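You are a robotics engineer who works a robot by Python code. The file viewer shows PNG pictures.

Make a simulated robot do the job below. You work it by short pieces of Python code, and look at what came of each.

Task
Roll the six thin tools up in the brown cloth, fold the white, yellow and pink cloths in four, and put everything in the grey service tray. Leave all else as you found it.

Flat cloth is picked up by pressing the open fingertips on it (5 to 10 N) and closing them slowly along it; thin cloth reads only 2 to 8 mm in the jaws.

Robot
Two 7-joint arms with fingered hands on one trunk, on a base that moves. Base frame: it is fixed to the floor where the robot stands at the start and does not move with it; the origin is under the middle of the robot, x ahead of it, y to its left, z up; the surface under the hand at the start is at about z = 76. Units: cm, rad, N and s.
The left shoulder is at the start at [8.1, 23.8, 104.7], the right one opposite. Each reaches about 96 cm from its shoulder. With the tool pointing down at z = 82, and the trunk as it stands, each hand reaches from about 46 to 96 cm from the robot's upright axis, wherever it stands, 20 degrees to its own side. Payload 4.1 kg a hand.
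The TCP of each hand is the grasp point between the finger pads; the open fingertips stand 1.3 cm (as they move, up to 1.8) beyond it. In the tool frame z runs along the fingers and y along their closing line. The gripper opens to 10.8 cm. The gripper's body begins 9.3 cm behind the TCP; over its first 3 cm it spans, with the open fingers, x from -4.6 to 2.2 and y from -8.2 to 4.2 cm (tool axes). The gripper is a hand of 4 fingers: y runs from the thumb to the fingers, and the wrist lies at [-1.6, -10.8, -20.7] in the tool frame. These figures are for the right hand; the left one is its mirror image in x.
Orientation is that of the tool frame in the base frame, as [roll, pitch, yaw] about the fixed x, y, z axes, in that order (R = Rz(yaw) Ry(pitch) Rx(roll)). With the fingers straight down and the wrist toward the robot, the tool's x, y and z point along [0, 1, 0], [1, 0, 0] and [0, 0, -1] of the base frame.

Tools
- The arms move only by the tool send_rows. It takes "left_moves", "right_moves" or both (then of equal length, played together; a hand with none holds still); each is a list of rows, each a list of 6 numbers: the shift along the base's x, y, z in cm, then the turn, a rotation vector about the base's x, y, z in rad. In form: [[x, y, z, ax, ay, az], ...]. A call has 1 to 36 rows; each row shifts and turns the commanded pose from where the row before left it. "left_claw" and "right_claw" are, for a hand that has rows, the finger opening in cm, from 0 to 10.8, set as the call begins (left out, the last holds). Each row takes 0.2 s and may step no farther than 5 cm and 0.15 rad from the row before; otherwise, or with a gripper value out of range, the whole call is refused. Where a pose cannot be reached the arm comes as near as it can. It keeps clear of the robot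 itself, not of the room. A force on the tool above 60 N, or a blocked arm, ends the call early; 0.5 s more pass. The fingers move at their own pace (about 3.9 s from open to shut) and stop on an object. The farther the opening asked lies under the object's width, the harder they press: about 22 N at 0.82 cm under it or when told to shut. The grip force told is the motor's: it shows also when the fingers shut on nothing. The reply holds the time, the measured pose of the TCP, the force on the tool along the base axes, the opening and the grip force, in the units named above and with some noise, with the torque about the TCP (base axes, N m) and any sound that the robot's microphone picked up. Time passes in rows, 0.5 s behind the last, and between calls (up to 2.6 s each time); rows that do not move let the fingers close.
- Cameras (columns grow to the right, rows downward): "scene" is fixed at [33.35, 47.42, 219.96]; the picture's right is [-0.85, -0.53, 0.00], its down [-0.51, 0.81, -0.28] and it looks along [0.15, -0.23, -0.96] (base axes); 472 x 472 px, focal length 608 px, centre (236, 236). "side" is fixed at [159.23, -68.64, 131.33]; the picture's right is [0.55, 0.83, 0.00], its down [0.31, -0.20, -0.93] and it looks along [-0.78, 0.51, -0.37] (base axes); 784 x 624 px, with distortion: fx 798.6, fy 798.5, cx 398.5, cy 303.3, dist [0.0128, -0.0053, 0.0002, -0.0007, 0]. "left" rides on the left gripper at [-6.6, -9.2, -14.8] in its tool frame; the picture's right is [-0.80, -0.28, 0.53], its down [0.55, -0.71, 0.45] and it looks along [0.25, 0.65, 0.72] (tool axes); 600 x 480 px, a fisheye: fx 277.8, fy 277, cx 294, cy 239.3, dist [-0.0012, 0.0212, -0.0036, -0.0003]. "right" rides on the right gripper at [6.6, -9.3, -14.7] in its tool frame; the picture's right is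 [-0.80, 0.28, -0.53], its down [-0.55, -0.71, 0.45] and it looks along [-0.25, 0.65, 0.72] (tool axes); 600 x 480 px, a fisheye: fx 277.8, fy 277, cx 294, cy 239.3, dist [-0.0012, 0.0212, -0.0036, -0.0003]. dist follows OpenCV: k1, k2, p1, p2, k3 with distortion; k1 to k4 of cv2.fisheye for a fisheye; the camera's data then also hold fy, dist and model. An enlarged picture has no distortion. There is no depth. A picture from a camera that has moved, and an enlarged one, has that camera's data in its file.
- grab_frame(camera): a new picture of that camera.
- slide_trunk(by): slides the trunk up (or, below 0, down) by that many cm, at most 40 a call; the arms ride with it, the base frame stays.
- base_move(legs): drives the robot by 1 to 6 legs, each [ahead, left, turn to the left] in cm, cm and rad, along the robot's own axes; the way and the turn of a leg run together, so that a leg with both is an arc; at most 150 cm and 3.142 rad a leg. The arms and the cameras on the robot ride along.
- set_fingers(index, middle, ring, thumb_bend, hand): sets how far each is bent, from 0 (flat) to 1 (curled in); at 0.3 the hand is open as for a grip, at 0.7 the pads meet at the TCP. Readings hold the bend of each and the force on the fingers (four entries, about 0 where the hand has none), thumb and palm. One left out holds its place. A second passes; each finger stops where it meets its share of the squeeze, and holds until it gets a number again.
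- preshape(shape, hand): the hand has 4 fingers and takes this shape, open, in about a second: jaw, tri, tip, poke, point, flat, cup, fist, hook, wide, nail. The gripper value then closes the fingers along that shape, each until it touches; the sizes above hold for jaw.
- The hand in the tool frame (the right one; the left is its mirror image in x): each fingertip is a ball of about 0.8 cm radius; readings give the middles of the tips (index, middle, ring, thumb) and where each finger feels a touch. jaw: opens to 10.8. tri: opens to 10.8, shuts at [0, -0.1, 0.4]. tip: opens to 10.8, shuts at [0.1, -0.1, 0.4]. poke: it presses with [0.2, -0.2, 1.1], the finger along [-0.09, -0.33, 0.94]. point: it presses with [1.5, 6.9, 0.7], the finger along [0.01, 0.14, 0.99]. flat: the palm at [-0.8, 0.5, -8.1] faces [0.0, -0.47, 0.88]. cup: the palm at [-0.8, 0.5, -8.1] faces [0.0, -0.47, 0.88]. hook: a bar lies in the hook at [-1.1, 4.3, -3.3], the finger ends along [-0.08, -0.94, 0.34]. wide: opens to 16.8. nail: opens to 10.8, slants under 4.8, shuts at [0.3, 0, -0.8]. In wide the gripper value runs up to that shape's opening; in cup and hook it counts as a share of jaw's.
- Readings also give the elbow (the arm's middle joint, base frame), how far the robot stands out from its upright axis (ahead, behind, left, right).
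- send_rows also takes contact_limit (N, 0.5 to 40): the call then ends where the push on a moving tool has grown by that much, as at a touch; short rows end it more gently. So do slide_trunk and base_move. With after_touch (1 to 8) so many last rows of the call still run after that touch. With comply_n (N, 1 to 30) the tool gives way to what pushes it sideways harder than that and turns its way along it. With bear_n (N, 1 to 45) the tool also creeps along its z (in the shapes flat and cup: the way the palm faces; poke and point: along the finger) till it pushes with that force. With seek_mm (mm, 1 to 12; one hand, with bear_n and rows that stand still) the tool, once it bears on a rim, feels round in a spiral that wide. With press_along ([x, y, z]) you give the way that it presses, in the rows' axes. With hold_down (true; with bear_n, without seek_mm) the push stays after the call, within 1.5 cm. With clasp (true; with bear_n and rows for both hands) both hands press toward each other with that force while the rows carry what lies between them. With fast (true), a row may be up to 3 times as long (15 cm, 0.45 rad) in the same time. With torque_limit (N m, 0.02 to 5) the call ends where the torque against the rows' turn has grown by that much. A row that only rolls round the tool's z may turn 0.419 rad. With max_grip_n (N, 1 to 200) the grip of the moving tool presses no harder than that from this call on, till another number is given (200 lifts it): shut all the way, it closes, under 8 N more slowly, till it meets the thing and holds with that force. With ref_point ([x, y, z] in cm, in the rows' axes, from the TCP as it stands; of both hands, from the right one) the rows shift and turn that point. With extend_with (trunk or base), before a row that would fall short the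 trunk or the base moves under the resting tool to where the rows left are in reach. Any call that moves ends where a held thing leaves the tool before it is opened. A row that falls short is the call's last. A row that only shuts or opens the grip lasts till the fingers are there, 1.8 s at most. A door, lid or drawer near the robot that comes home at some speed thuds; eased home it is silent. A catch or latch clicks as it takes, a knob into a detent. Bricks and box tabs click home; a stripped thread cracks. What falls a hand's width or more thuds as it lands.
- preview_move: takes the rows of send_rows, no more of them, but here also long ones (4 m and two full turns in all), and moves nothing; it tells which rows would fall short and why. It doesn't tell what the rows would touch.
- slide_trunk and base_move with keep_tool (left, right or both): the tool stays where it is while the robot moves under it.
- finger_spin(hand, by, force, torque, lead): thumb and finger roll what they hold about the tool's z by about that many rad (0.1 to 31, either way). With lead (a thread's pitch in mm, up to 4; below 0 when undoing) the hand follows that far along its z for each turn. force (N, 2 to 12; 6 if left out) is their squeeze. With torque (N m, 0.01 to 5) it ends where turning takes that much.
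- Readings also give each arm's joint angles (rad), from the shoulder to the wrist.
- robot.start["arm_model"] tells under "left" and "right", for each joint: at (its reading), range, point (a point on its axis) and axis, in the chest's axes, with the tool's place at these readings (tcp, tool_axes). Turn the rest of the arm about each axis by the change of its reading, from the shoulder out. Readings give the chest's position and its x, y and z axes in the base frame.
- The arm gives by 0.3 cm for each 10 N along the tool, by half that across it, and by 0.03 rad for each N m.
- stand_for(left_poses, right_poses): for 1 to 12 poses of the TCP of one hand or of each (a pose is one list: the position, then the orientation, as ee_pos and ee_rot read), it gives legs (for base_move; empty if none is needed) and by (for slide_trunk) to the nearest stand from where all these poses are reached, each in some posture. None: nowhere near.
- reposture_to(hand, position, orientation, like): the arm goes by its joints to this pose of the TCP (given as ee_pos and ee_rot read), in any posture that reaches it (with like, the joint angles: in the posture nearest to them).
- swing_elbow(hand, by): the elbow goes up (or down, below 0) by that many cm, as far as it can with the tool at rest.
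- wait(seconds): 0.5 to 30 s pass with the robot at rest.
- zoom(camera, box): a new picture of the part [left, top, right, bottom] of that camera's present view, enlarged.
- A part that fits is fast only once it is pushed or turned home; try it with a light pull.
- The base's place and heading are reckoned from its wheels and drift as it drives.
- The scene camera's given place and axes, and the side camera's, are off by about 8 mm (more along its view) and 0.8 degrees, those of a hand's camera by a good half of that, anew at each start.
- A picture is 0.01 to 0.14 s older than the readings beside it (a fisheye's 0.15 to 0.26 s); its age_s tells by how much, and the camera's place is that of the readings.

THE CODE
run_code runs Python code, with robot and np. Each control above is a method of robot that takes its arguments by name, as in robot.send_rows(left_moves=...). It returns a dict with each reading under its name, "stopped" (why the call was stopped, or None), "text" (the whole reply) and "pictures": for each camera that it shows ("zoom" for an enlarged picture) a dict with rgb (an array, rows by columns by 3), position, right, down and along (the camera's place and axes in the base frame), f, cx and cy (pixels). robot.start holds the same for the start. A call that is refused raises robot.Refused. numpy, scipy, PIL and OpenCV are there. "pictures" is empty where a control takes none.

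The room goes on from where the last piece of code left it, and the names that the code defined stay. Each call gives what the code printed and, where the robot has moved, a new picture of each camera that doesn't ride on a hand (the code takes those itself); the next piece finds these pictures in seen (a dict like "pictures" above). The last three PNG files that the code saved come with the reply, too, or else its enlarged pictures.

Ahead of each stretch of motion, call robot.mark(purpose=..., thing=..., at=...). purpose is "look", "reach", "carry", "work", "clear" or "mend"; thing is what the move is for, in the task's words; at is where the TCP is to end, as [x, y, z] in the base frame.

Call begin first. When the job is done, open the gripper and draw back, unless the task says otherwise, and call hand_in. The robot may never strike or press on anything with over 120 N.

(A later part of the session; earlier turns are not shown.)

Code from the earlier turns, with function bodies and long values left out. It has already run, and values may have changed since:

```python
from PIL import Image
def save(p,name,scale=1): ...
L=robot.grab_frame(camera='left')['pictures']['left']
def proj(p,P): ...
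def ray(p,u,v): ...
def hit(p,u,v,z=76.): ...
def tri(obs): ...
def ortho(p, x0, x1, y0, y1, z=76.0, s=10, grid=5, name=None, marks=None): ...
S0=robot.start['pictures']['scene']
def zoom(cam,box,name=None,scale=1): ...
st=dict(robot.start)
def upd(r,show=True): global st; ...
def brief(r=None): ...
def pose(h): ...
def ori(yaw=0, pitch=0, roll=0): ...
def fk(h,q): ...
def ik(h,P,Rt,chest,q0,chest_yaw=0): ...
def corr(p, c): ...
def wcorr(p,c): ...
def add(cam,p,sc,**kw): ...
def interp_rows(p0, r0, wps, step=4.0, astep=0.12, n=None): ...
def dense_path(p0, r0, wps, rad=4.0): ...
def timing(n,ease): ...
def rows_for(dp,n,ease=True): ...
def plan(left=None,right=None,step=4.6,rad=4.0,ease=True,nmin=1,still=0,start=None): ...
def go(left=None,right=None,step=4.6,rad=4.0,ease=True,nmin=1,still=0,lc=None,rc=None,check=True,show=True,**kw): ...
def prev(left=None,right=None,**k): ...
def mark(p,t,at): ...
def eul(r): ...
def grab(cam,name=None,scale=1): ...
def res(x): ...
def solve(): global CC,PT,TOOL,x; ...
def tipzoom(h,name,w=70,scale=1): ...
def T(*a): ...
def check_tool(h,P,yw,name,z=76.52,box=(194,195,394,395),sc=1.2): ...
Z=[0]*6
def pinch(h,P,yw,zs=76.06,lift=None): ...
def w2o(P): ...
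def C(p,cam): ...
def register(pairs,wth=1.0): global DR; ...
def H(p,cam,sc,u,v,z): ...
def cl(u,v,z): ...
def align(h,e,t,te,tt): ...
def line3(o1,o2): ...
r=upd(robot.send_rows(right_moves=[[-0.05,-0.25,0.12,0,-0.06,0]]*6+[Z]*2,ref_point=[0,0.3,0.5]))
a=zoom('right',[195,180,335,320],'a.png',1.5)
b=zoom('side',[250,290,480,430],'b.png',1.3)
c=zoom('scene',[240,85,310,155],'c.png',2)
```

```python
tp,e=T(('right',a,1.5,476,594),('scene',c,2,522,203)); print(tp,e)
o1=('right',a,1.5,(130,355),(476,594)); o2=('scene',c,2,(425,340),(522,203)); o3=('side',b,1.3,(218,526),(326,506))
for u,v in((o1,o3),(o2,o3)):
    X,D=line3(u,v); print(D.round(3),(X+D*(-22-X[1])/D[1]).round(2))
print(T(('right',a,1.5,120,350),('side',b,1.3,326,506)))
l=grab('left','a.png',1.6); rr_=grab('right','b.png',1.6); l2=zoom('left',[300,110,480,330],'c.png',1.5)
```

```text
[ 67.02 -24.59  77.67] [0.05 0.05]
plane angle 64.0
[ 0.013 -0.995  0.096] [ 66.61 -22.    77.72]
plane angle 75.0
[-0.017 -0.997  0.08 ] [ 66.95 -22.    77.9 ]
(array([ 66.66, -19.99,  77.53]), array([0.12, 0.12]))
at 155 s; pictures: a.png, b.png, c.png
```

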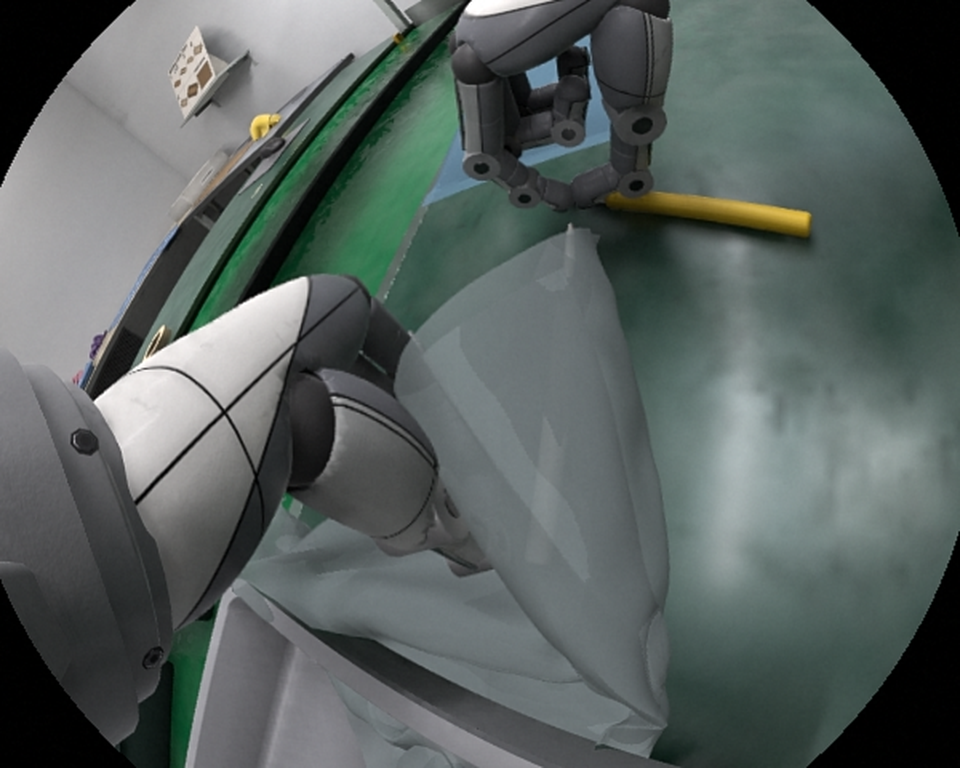

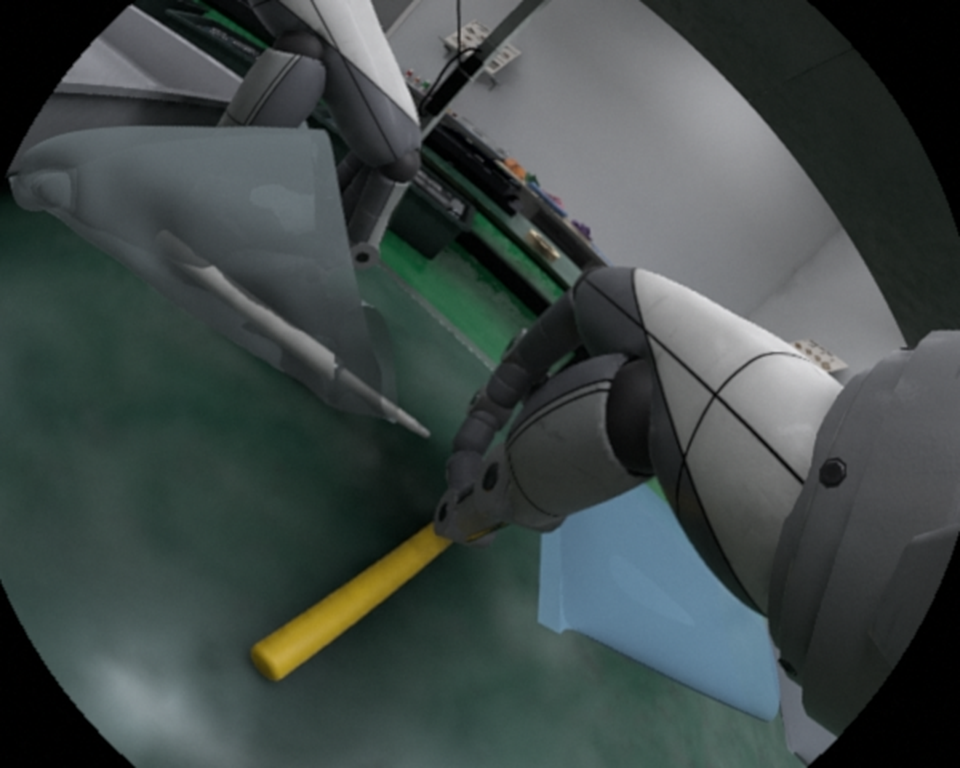

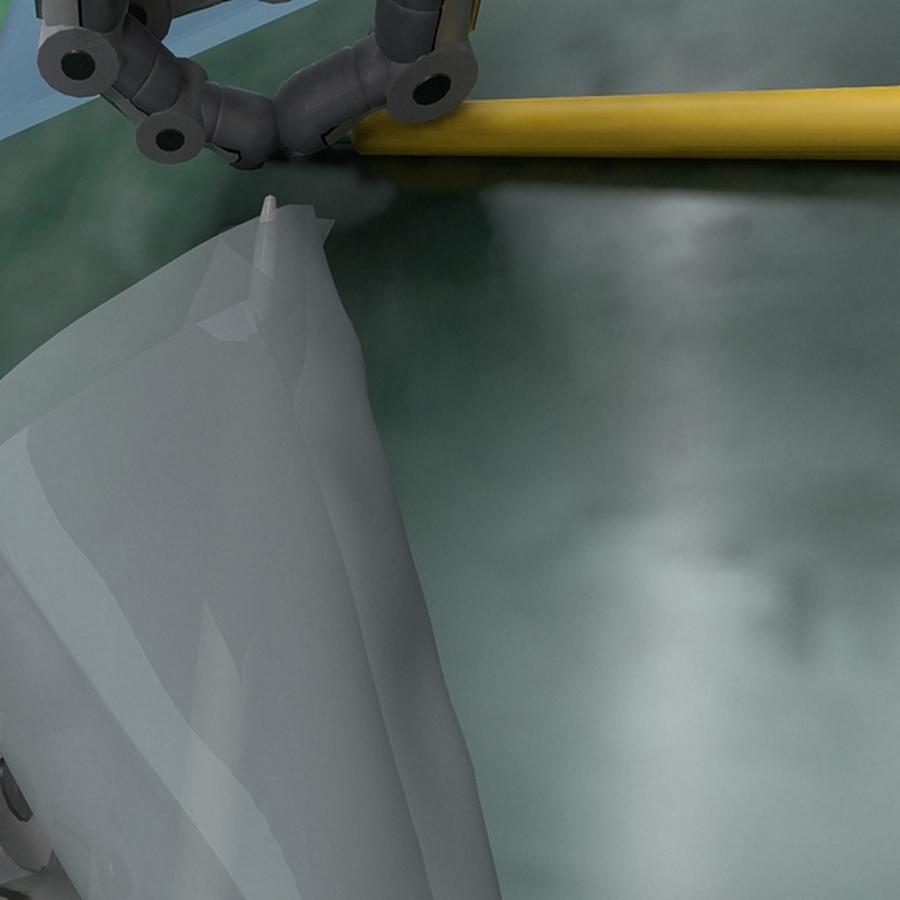

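```python
mark('mend','silver thin tool',[66.8,-22.2,77.1])
r=go(right=[([67.05,-26.3,77.15],ori(4)),([66.8,-22.2,77.1],None)],step=0.9,rad=0.5,rc=1.6)
print(r['right_finger forces'])
a=zoom('right',[234,235,354,355],'a.png',1.5); b=zoom('scene',[240,85,310,155],'b.png',2); c=zoom('side',[280,345,380,410],'c.png',1.3)
p,r_=pose('right'); tips=p+r_.apply(np.array(st['right_fingertips'])); print(tips[[0,3]])
```

```text
t=159.7 stopped=None
 L p=[70.43, -12.81, 76.19] r=[3.131, -0.005, 0.606] F=[0.3, -4.3, 25.3] gap=1.06 g=0.2 elb=[44.3, 24.2, 99.9]
 R p=[66.79, -22.17, 77.12] r=[3.136, 0.003, 1.639] F=[-0.2, -1.1, 0.2] gap=1.72 g=0.1 elb=[31.8, -48.4, 98.5]
[0.0, 0.1, 0.0, 0.0, 0.1, 0.0]
[[ 68.42289329 -21.91617986  77.7687949 ]
 [ 65.04121143 -22.16677363  77.91989257]]
at 161 s; pictures: scene, side, a.png, b.png, c.png
```

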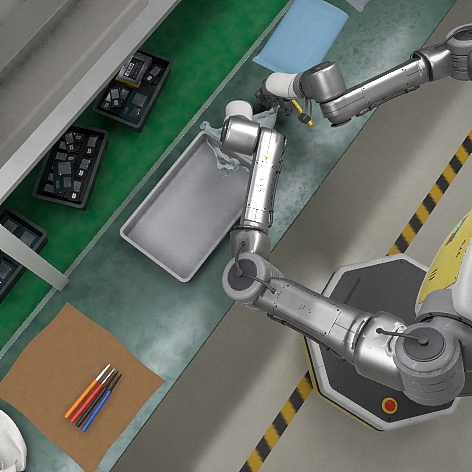

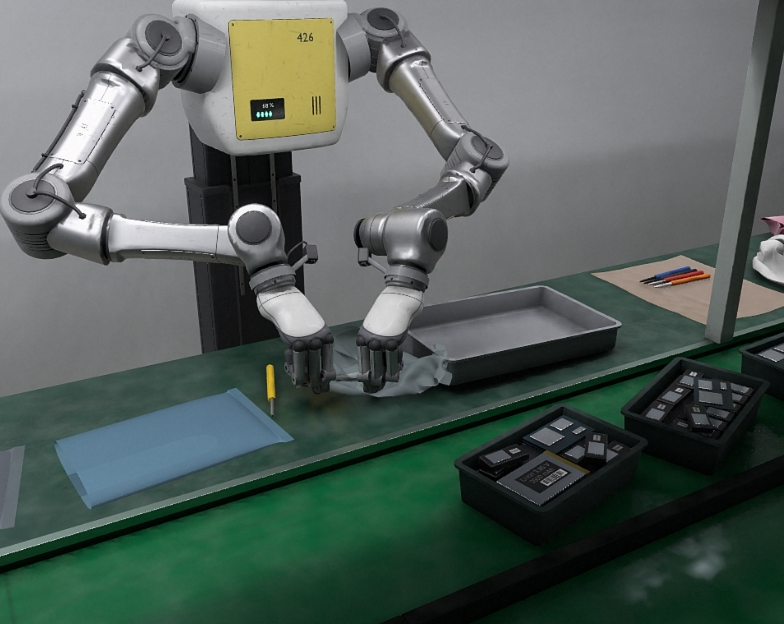

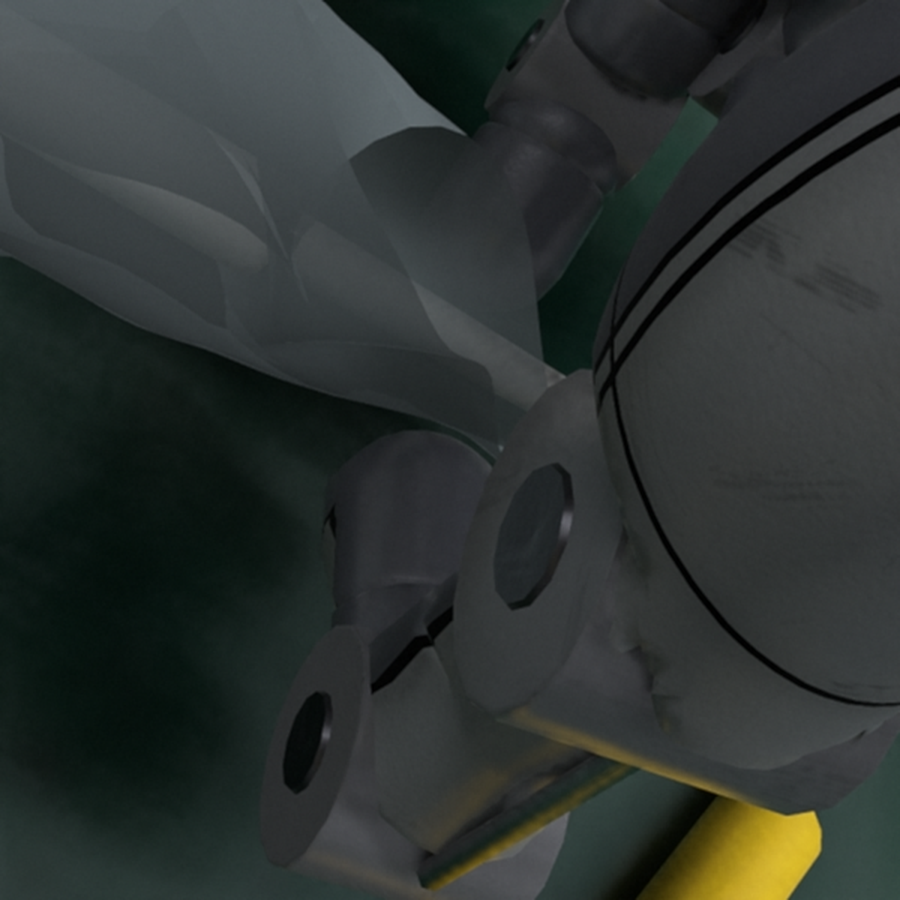

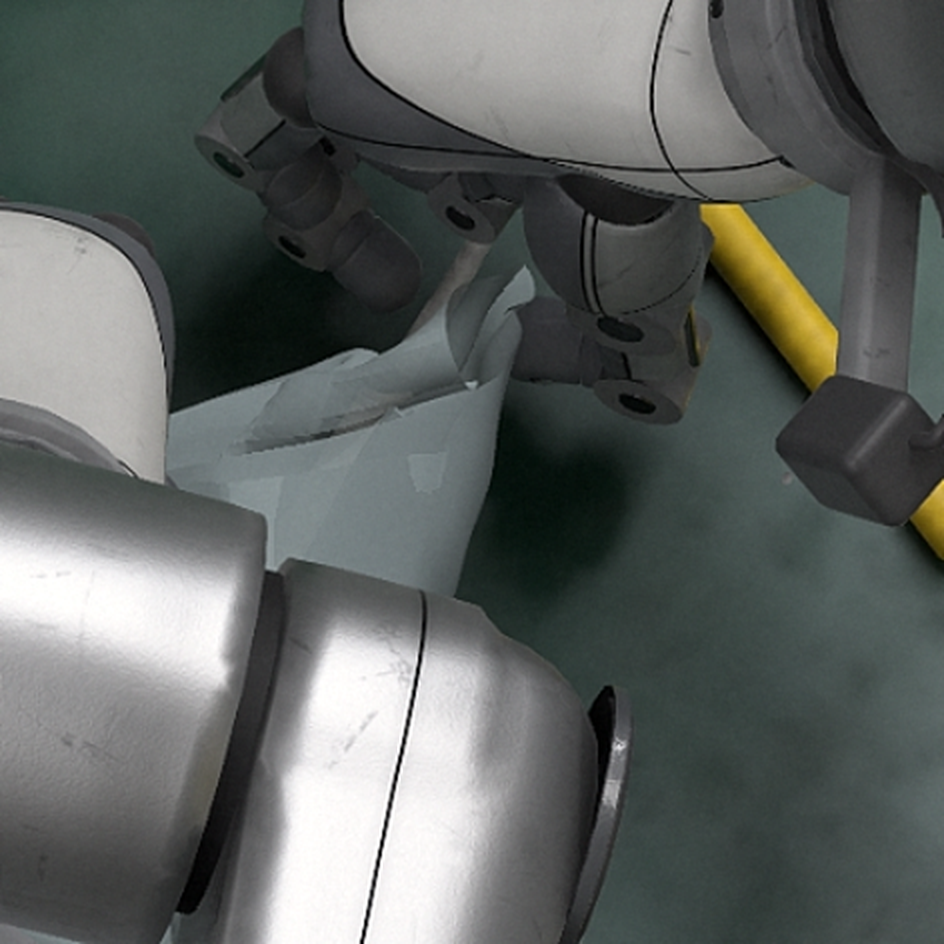

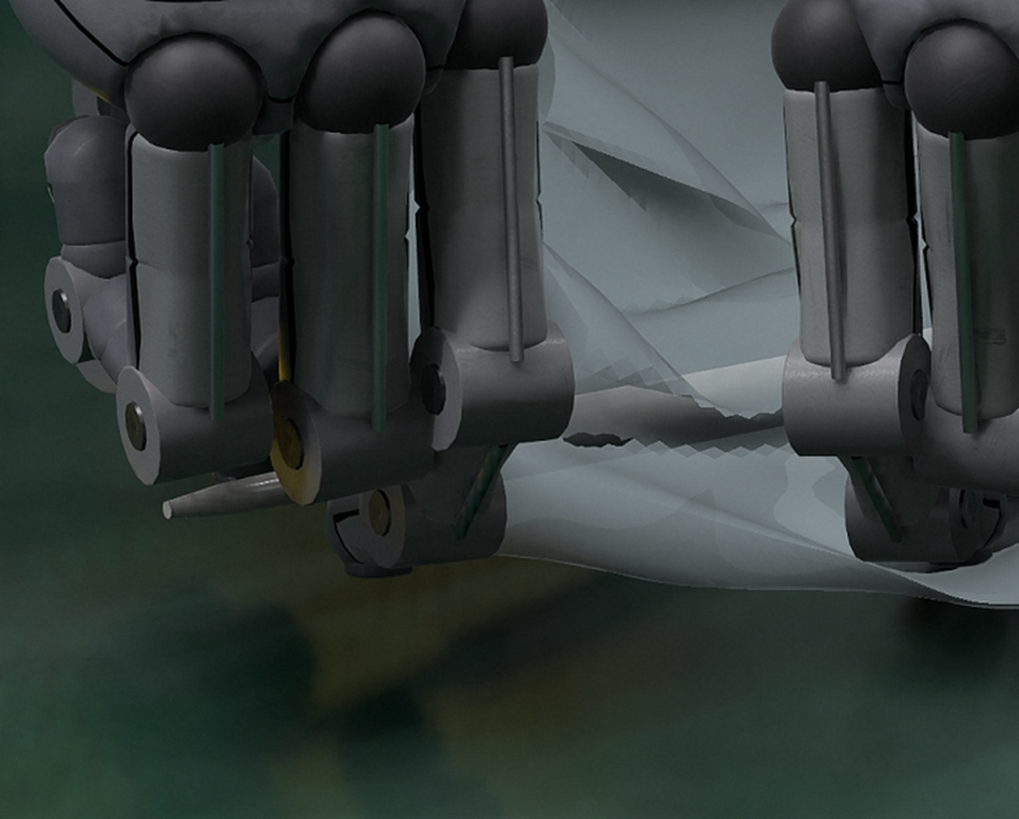

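```python
o1=('right',a,1.5,(300,250),(550,400)); o2=('scene',b,2,(420,333),(478,245)); o3=('side',c,1.3,(167,510),(280,490))
S=[]
for u,v in((o1,o3),(o2,o3)):
    X,D=line3(u,v); S.append(X+D*(-22-X[1])/D[1]); print(D.round(3),S[-1].round(2))
S=np.mean(S,0); mid=(tips[0]+tips[3])/2
dv=S-mid+[0,0,0.15]; dv[1]=0; print(dv)
r=upd(robot.send_rows(right_moves=[list(np.r_[dv/2,0,0,0])]*2+[Z]*6,right_claw=0,max_grip_n=16))
print(r['right_finger forces'],r['right_fingertips'])
a=zoom('right',[234,235,354,355],'a.png',1.5); b=zoom('scene',[240,85,310,155],'b.png',2); c=zoom('side',[280,345,380,410],'c.png',1.3)
```

```text
plane angle 84.0
[ 0.032 -0.993  0.114] [ 67.03 -22.    77.84]
plane angle 75.0
[ 0.01  -0.995  0.103] [ 67.14 -22.    77.9 ]
[0.35153704 0.         0.17464099]
t=165.3 stopped=None
 L p=[70.45, -12.77, 76.19] r=[3.131, -0.005, 0.607] F=[0.8, -3.4, 25.7] gap=1.05 g=0.1 elb=[44.3, 24.2, 99.9]
 R p=[67.21, -22.14, 77.32] r=[3.136, 0.003, 1.639] F=[-1.1, -0.7, -0.5] gap=0.0 g=16.4 elb=[32.1, -48.3, 98.6]
[0.0, 0.0, 0.0, 0.0, 0.0, 0.1] [[0.46, 0.4, -0.67], [-0.93, -0.39, -6.36], [-2.75, -0.61, -7.02], [0.22, -0.56, -0.91]]
at 166 s; pictures: scene, side, a.png, b.png, c.png
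```

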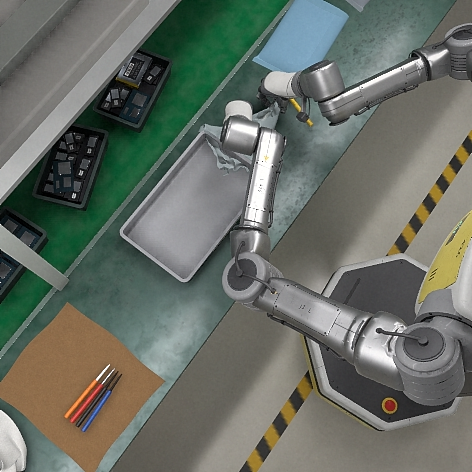

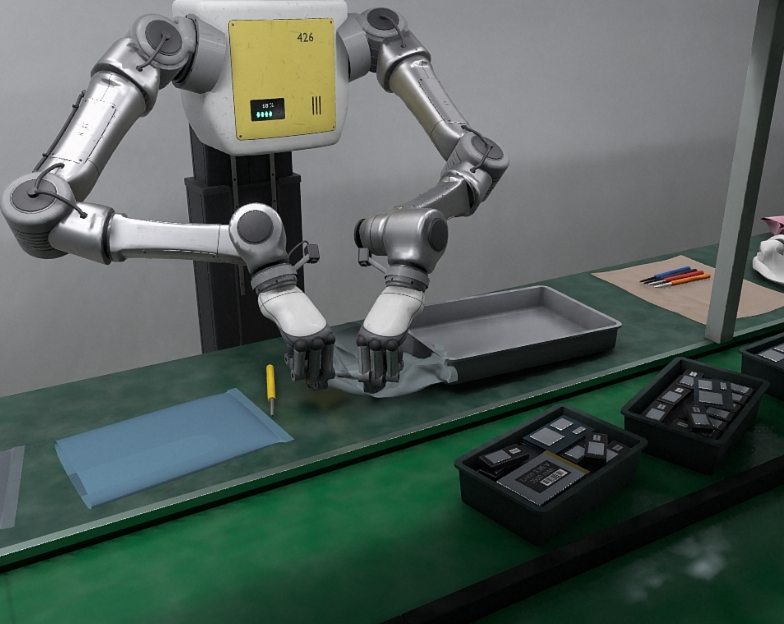

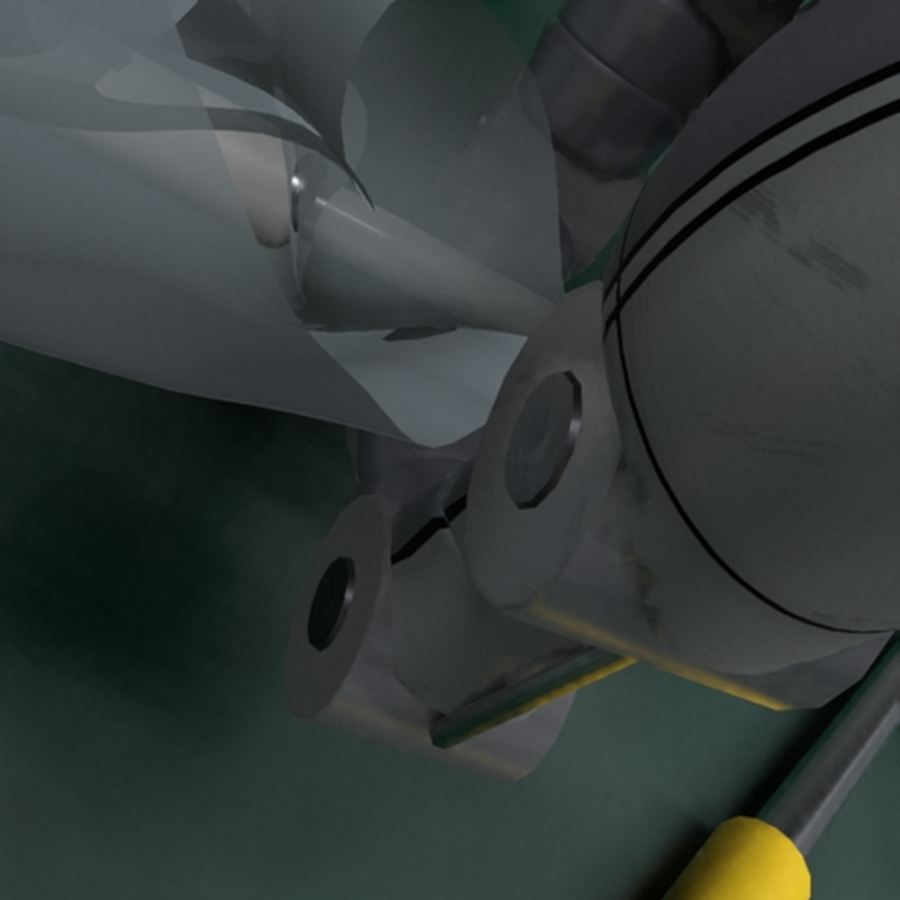

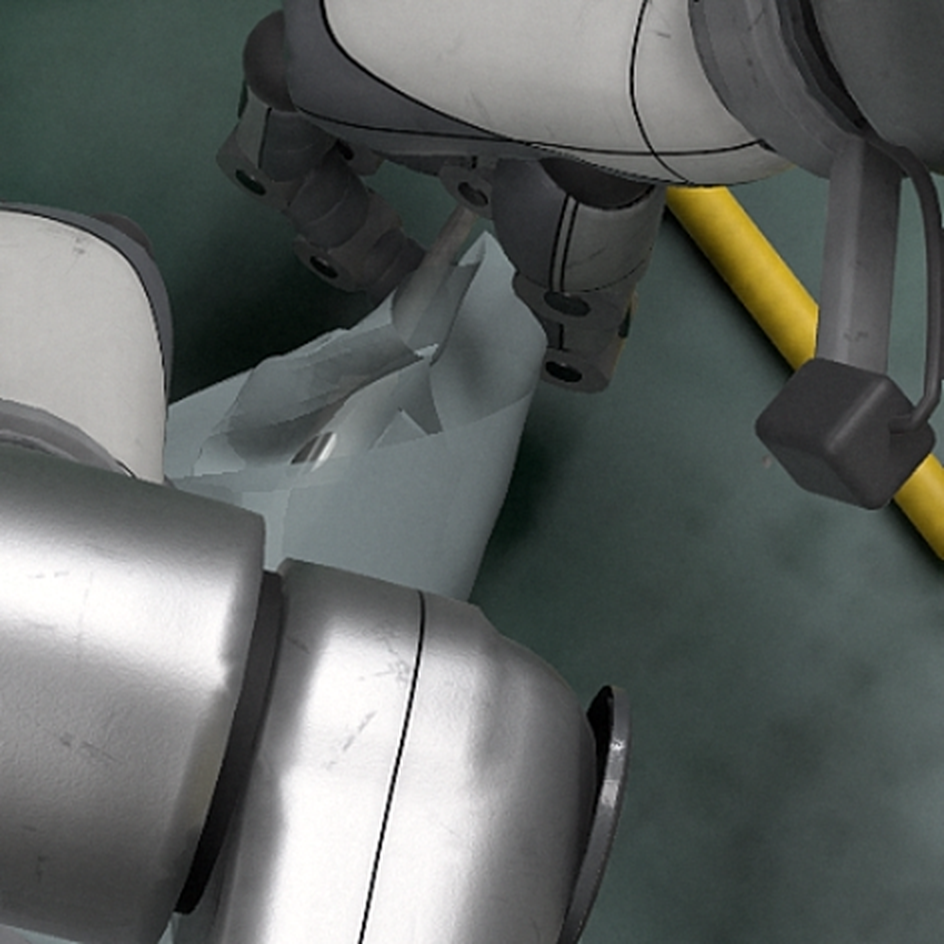

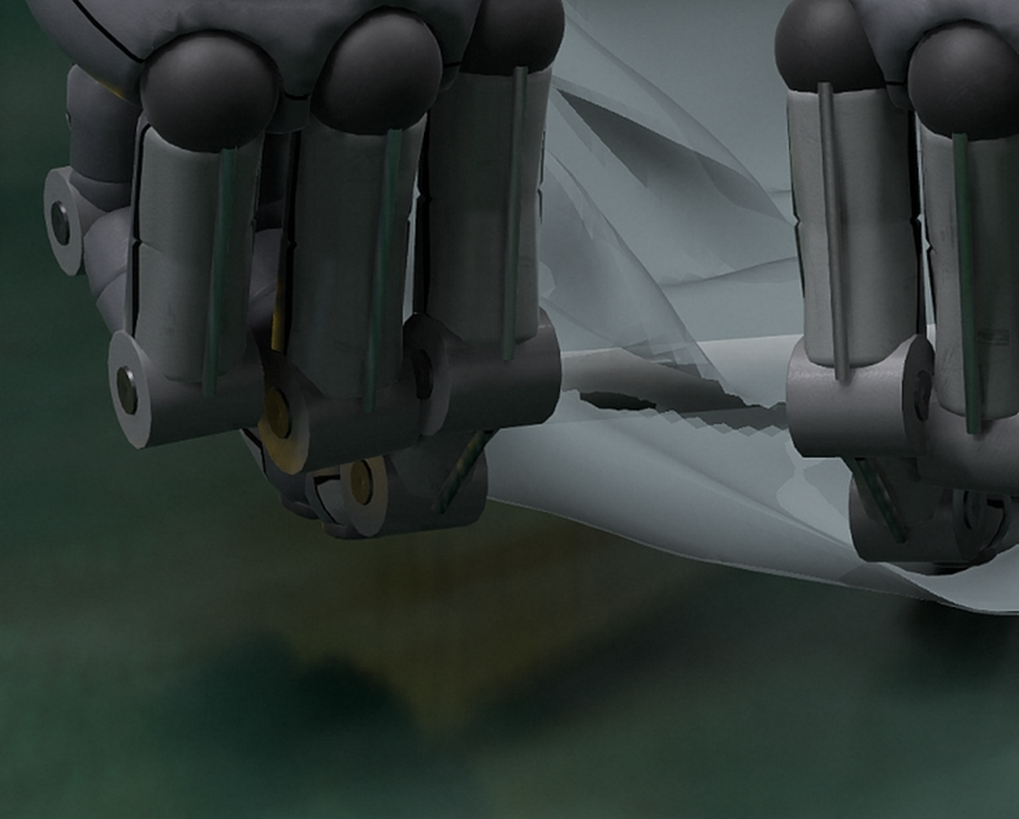

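```python
mark('mend','grey sleeve round the silver thin tool',[59,-13,78])
r=go(right=[([67.2,-27,77.6],None)],step=1.2,rc=1.8,show=False)
r=go(left=[([70.2,-13.2,79.2],None),([64.5,-13.6,79.2],None),([58.5,-13.2,77.6],None)],step=1.3,rad=1.5)
a=grab('right','a.png',1.6); b=zoom('scene',[200,80,320,200],'b.png',2); c=zoom('side',[260,290,480,430],'c.png',1.3)
```

```text
t=170.9 stopped=None
 L p=[58.46, -12.7, 76.62] r=[3.138, -0.005, 0.613] F=[2.4, -0.7, 8.5] gap=1.11 g=0.1 elb=[40.5, 28.8, 95.2]
 R p=[67.31, -27.04, 77.57] r=[3.138, 0.003, 1.639] F=[0.9, 0.6, 0.3] gap=1.83 g=0.1 elb=[30.4, -51.3, 100.7]
at 172 s; pictures: scene, side, a.png, b.png, c.png
```

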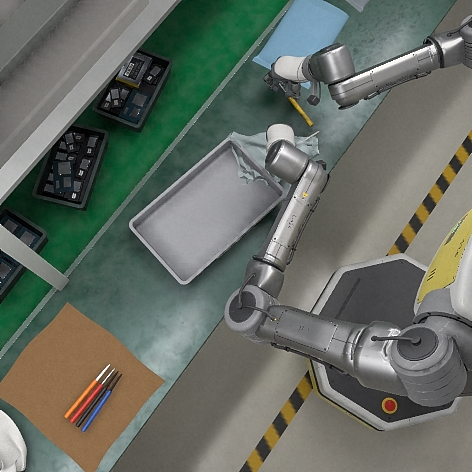

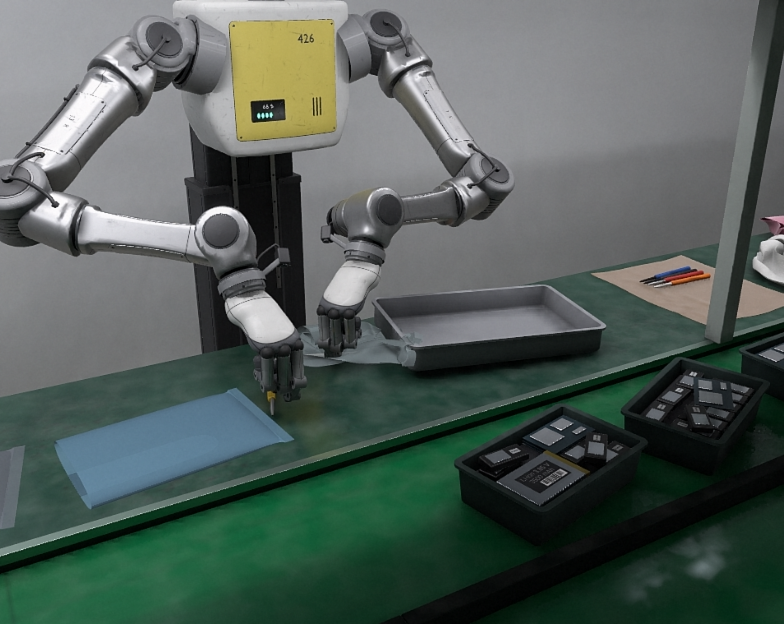

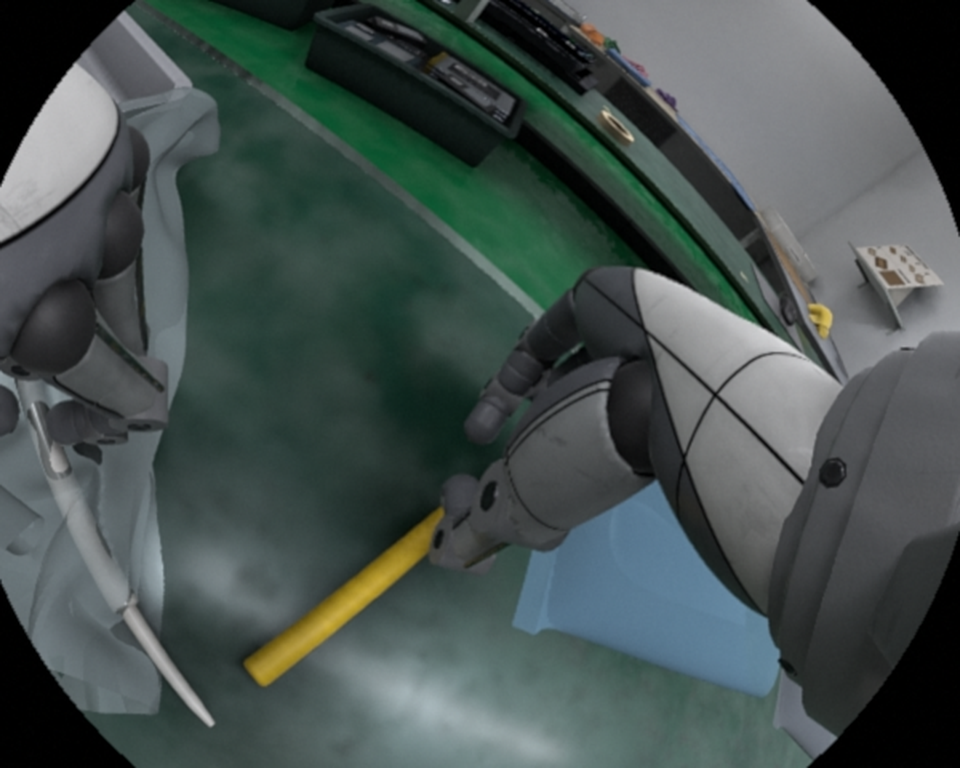

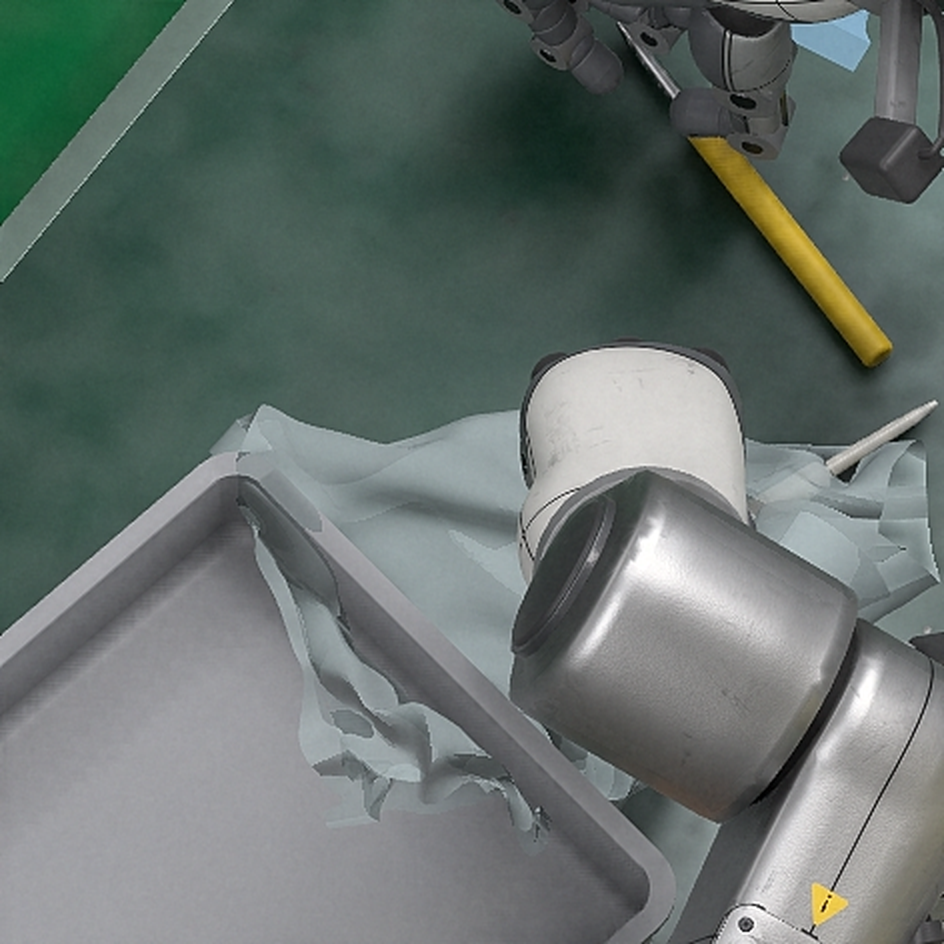

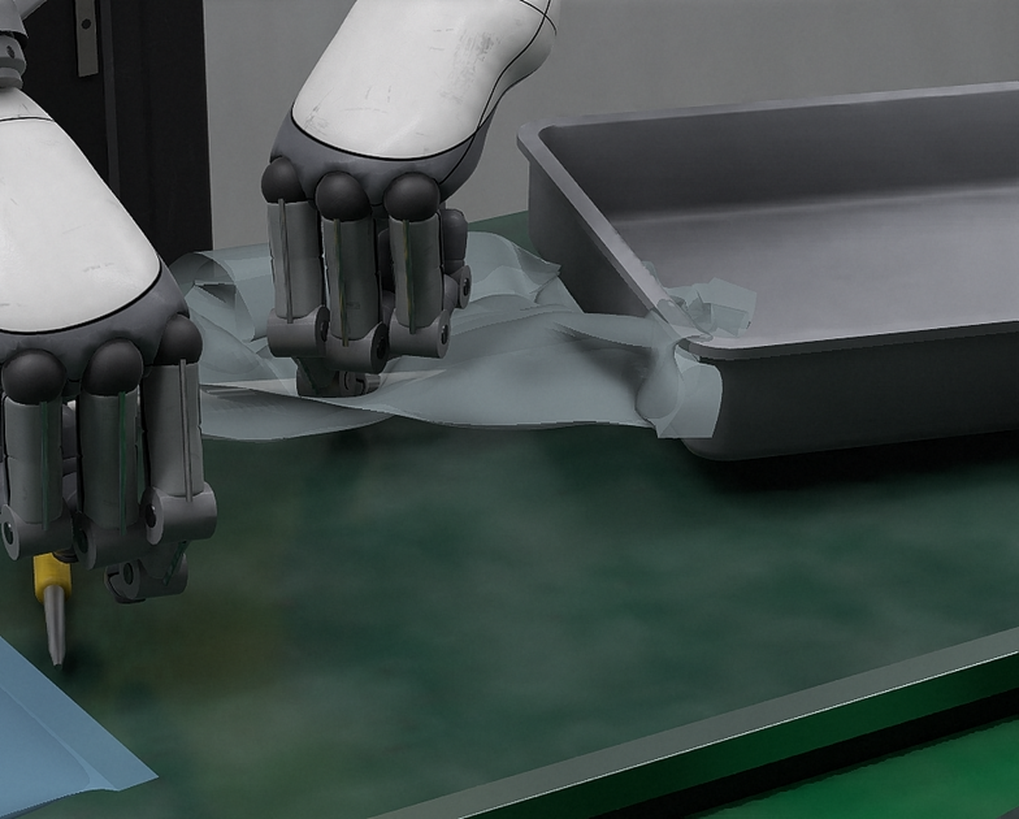

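```python
print(st['left_finger forces'],st['left_fingertips'])
l=grab('left','a.png',1.6); l2=zoom('left',[214,135,434,355],'b.png',1.6); r2=zoom('right',[0,220,200,470],'c.png',1.6)
```

```text
[0.9, 0.0, 0.1, 0.1, 0.4, 0.1] [[-0.22, 1.33, -0.81], [0.84, -0.42, -5.19], [2.7, -0.72, -6.03], [-0.15, -1.42, -0.8]]
at 175 s; pictures: a.png, b.png, c.png
```

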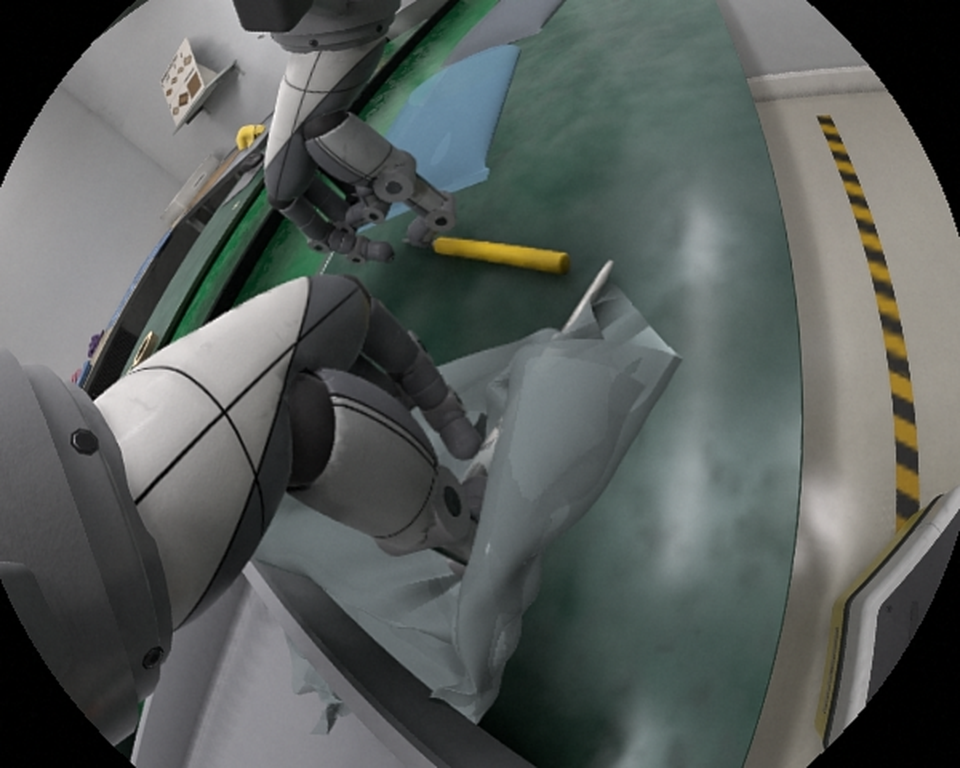

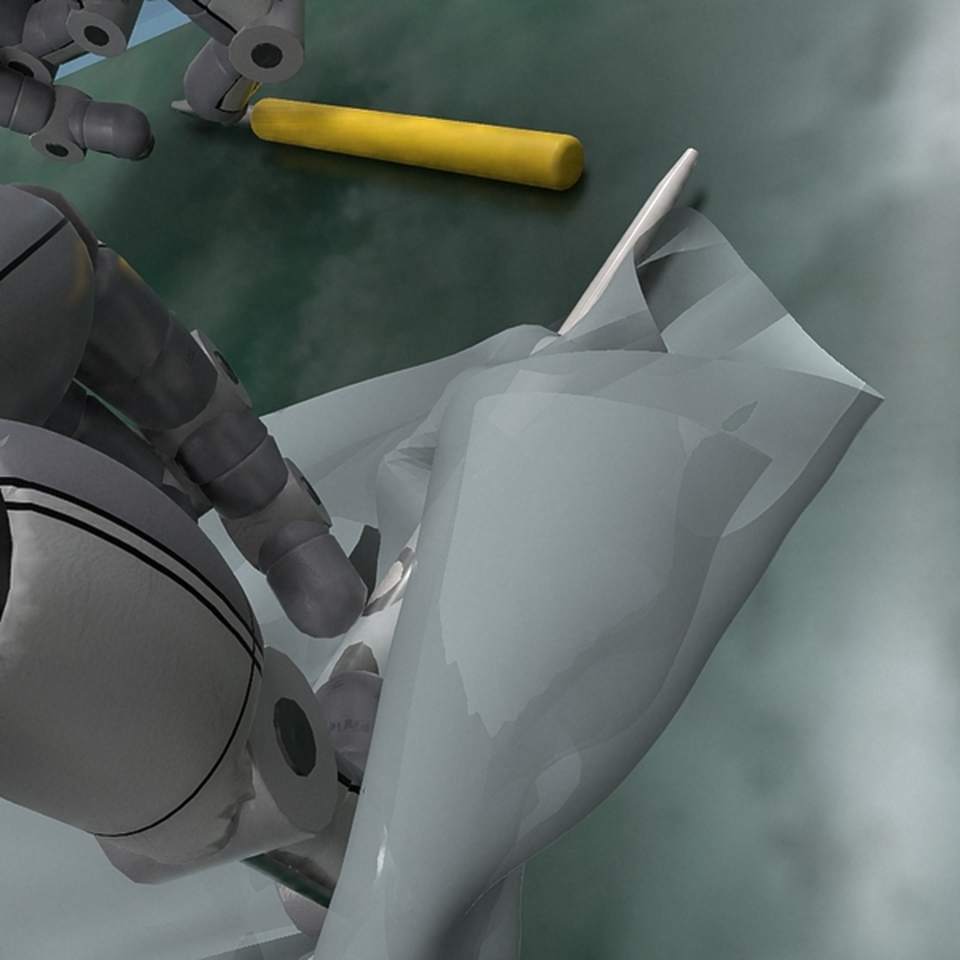

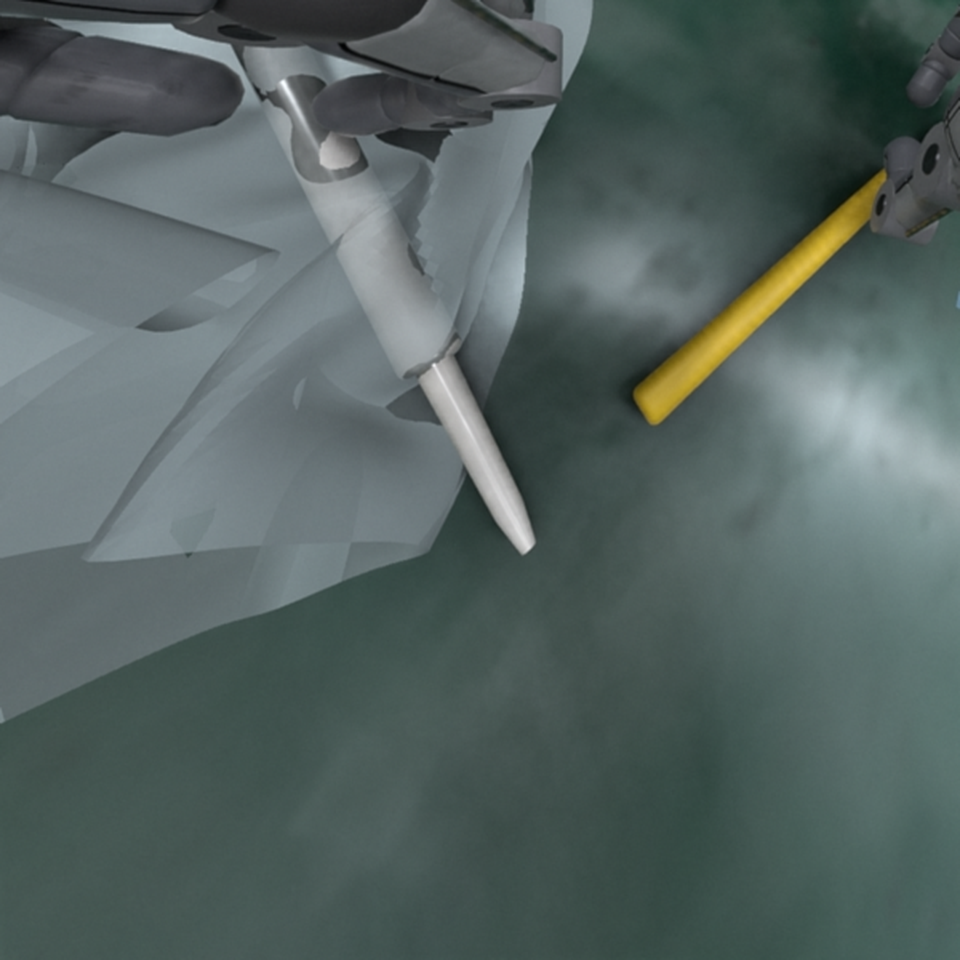

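```python
tp,e=T(('right',r2,1.6,528,549),('left',l2,1.6,693,152),('scene',b,2,935,403)); print(tp,e)
sh,e=T(('right',r2,1.6,437,364),('left',l2,1.6,560,338),('scene',b,2,830,469)); print(sh,e)
d=(tp-sh)/np.linalg.norm(tp-sh); yw=np.degrees(np.arctan2(d[0],-d[1])); print(d,yw)
g=sh+2.7*d; rr=ori(yw+4)
tg=g-rr.apply([0.3,0,-0.78])+[0,0,0.2]; print(tg)
prev(right=[([62,-26,81],ori(-10)),(tg+[0,0,3],rr),(tg,None)])
print(rr.apply([6.6,-9.3,-14.7])+tg, pose('left')[1].apply([-6.6,-9.2,-14.8])+pose('left')[0], rr.apply([-1.6,-10.8,-20.7])+tg,pose('left')[1].apply([1.6,-10.8,-20.7])+pose('left')[0])
```

```text
[ 53.56 -23.17  76.66] [0.12 0.11 0.22]
[ 55.39 -19.18  76.78] [0.04 0.02 0.03]
[-0.41673434 -0.90861749 -0.02732684] -24.638396724613813
[ 54.15907663 -21.91401428  76.12621753]
every row is in reach
right fingertips at the last pose, as now bent (base frame): [[55.7, -22.4, 76.9], [53.3, -22.6, 81.3], [52.3, -24.2, 82.2], [52.5, -21.2, 77.1]]
[ 47.78221225 -12.45961844  90.82621753] [47.67783133 -8.97120999 91.3536677 ] [ 43.48823222 -19.60466815  96.82621753] [53.42792634 -2.94455898 97.28880754]
at 178 s; pictures: scene, side
```

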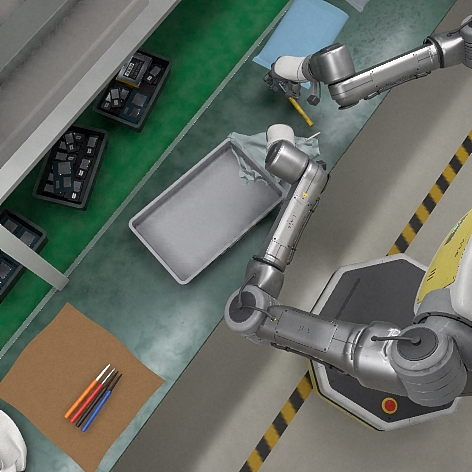

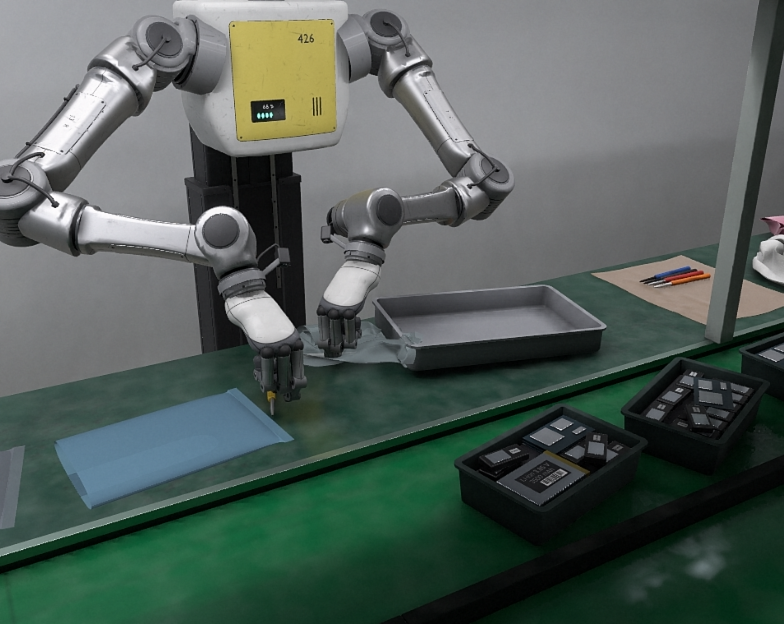

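```python
def cpose(h):
    p,r=pose(h); F=np.array(st[h+'_wrist_force'])
    if F[2]>3.5: p=p-np.array([0,0,0.05*F[2]])
    return p,r
def plan(left=None,right=None,step=4.6,rad=4.0,ease=True,nmin=1,still=0,start=None):
    dps={h:dense_path(*((start or {}).get(h) or cpose(h)),w,rad) for h,w in(('left',left),('right',right)) if w is not None}
    n=nmin
    while True:
        rs={h:rows_for(d,n,ease) for h,d in dps.items()}
        A=np.array(sum(rs.values(),[]))
        if np.linalg.norm(A[:,:3],axis=1).max()<=step and np.linalg.norm(A[:,3:],axis=1).max()<=min(0.146,max(0.06,step*0.04)): break
        n+=1
    return {h+'_moves':r+[[0]*6]*still for h,r in rs.items()}
sz=zoom('scene',[100,90,340,330])
A=ortho(C(sz,'scene'),44,86,-26,38,z=80.6,s=14,grid=5); B=ortho(C(S0,'scene'),44,86,-26,38,z=80.6,s=14,grid=5)
Image.fromarray(np.vstack([A,B])).save('a.png')
print(T(('scene',S0,1,179,299),('left',L,1.6,547,448)),T(('scene',S0,1,258,189),('left',L,1.6,915,213)),T(('scene',S0,1,110,249),('left',L,1.6,476,277)))
```

```text
(array([58.38, 33.  , 81.19]), array([0.36, 0.36])) (array([57.36,  0.27, 80.85]), array([0.24, 0.24])) (array([78.89, 32.14, 80.38]), array([0.19, 0.19]))
at 180 s; pictures: a.png
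```

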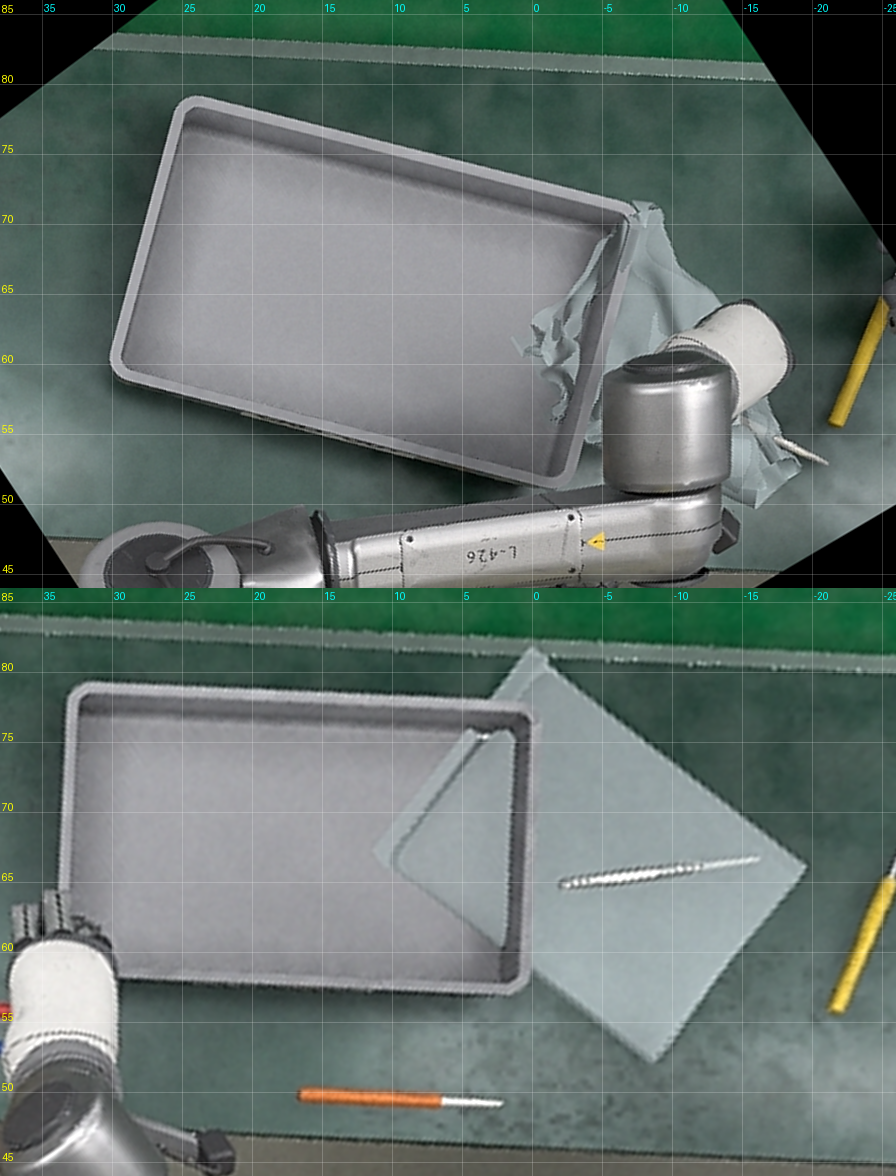

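```python
p,_=pose('left')
mark('mend','grey service tray',[55.6,12.5,78.8])
r=go(left=[(p+[0,0,9.5],None),([55.3,12.3,86.5],ori(-14.5))],lc=1.8,step=3.0,rad=3)
upd(robot.preshape(shape='jaw',hand='left'),False)
print(st['left_finger_gap'])
a=zoom('right',[0,180,260,480],'a.png',1.6); b=zoom('scene',[215,100,345,230],'b.png',2); c=zoom('side',[260,290,480,430],'c.png',1.3)
```

```text
t=183.8 stopped=None
 L p=[55.18, 12.36, 86.59] r=[-3.138, 0.002, 1.313] F=[0.6, -1.7, 0.3] gap=1.81 g=0.1 elb=[32.2, 46.3, 96.3]
 R p=[67.32, -27.01, 77.56] r=[3.138, 0.003, 1.639] F=[0.8, 0.6, 0.6] gap=1.83 g=0.1 elb=[30.3, -51.3, 100.7]
10.36
at 185 s; pictures: scene, side, a.png, b.png, c.png
```

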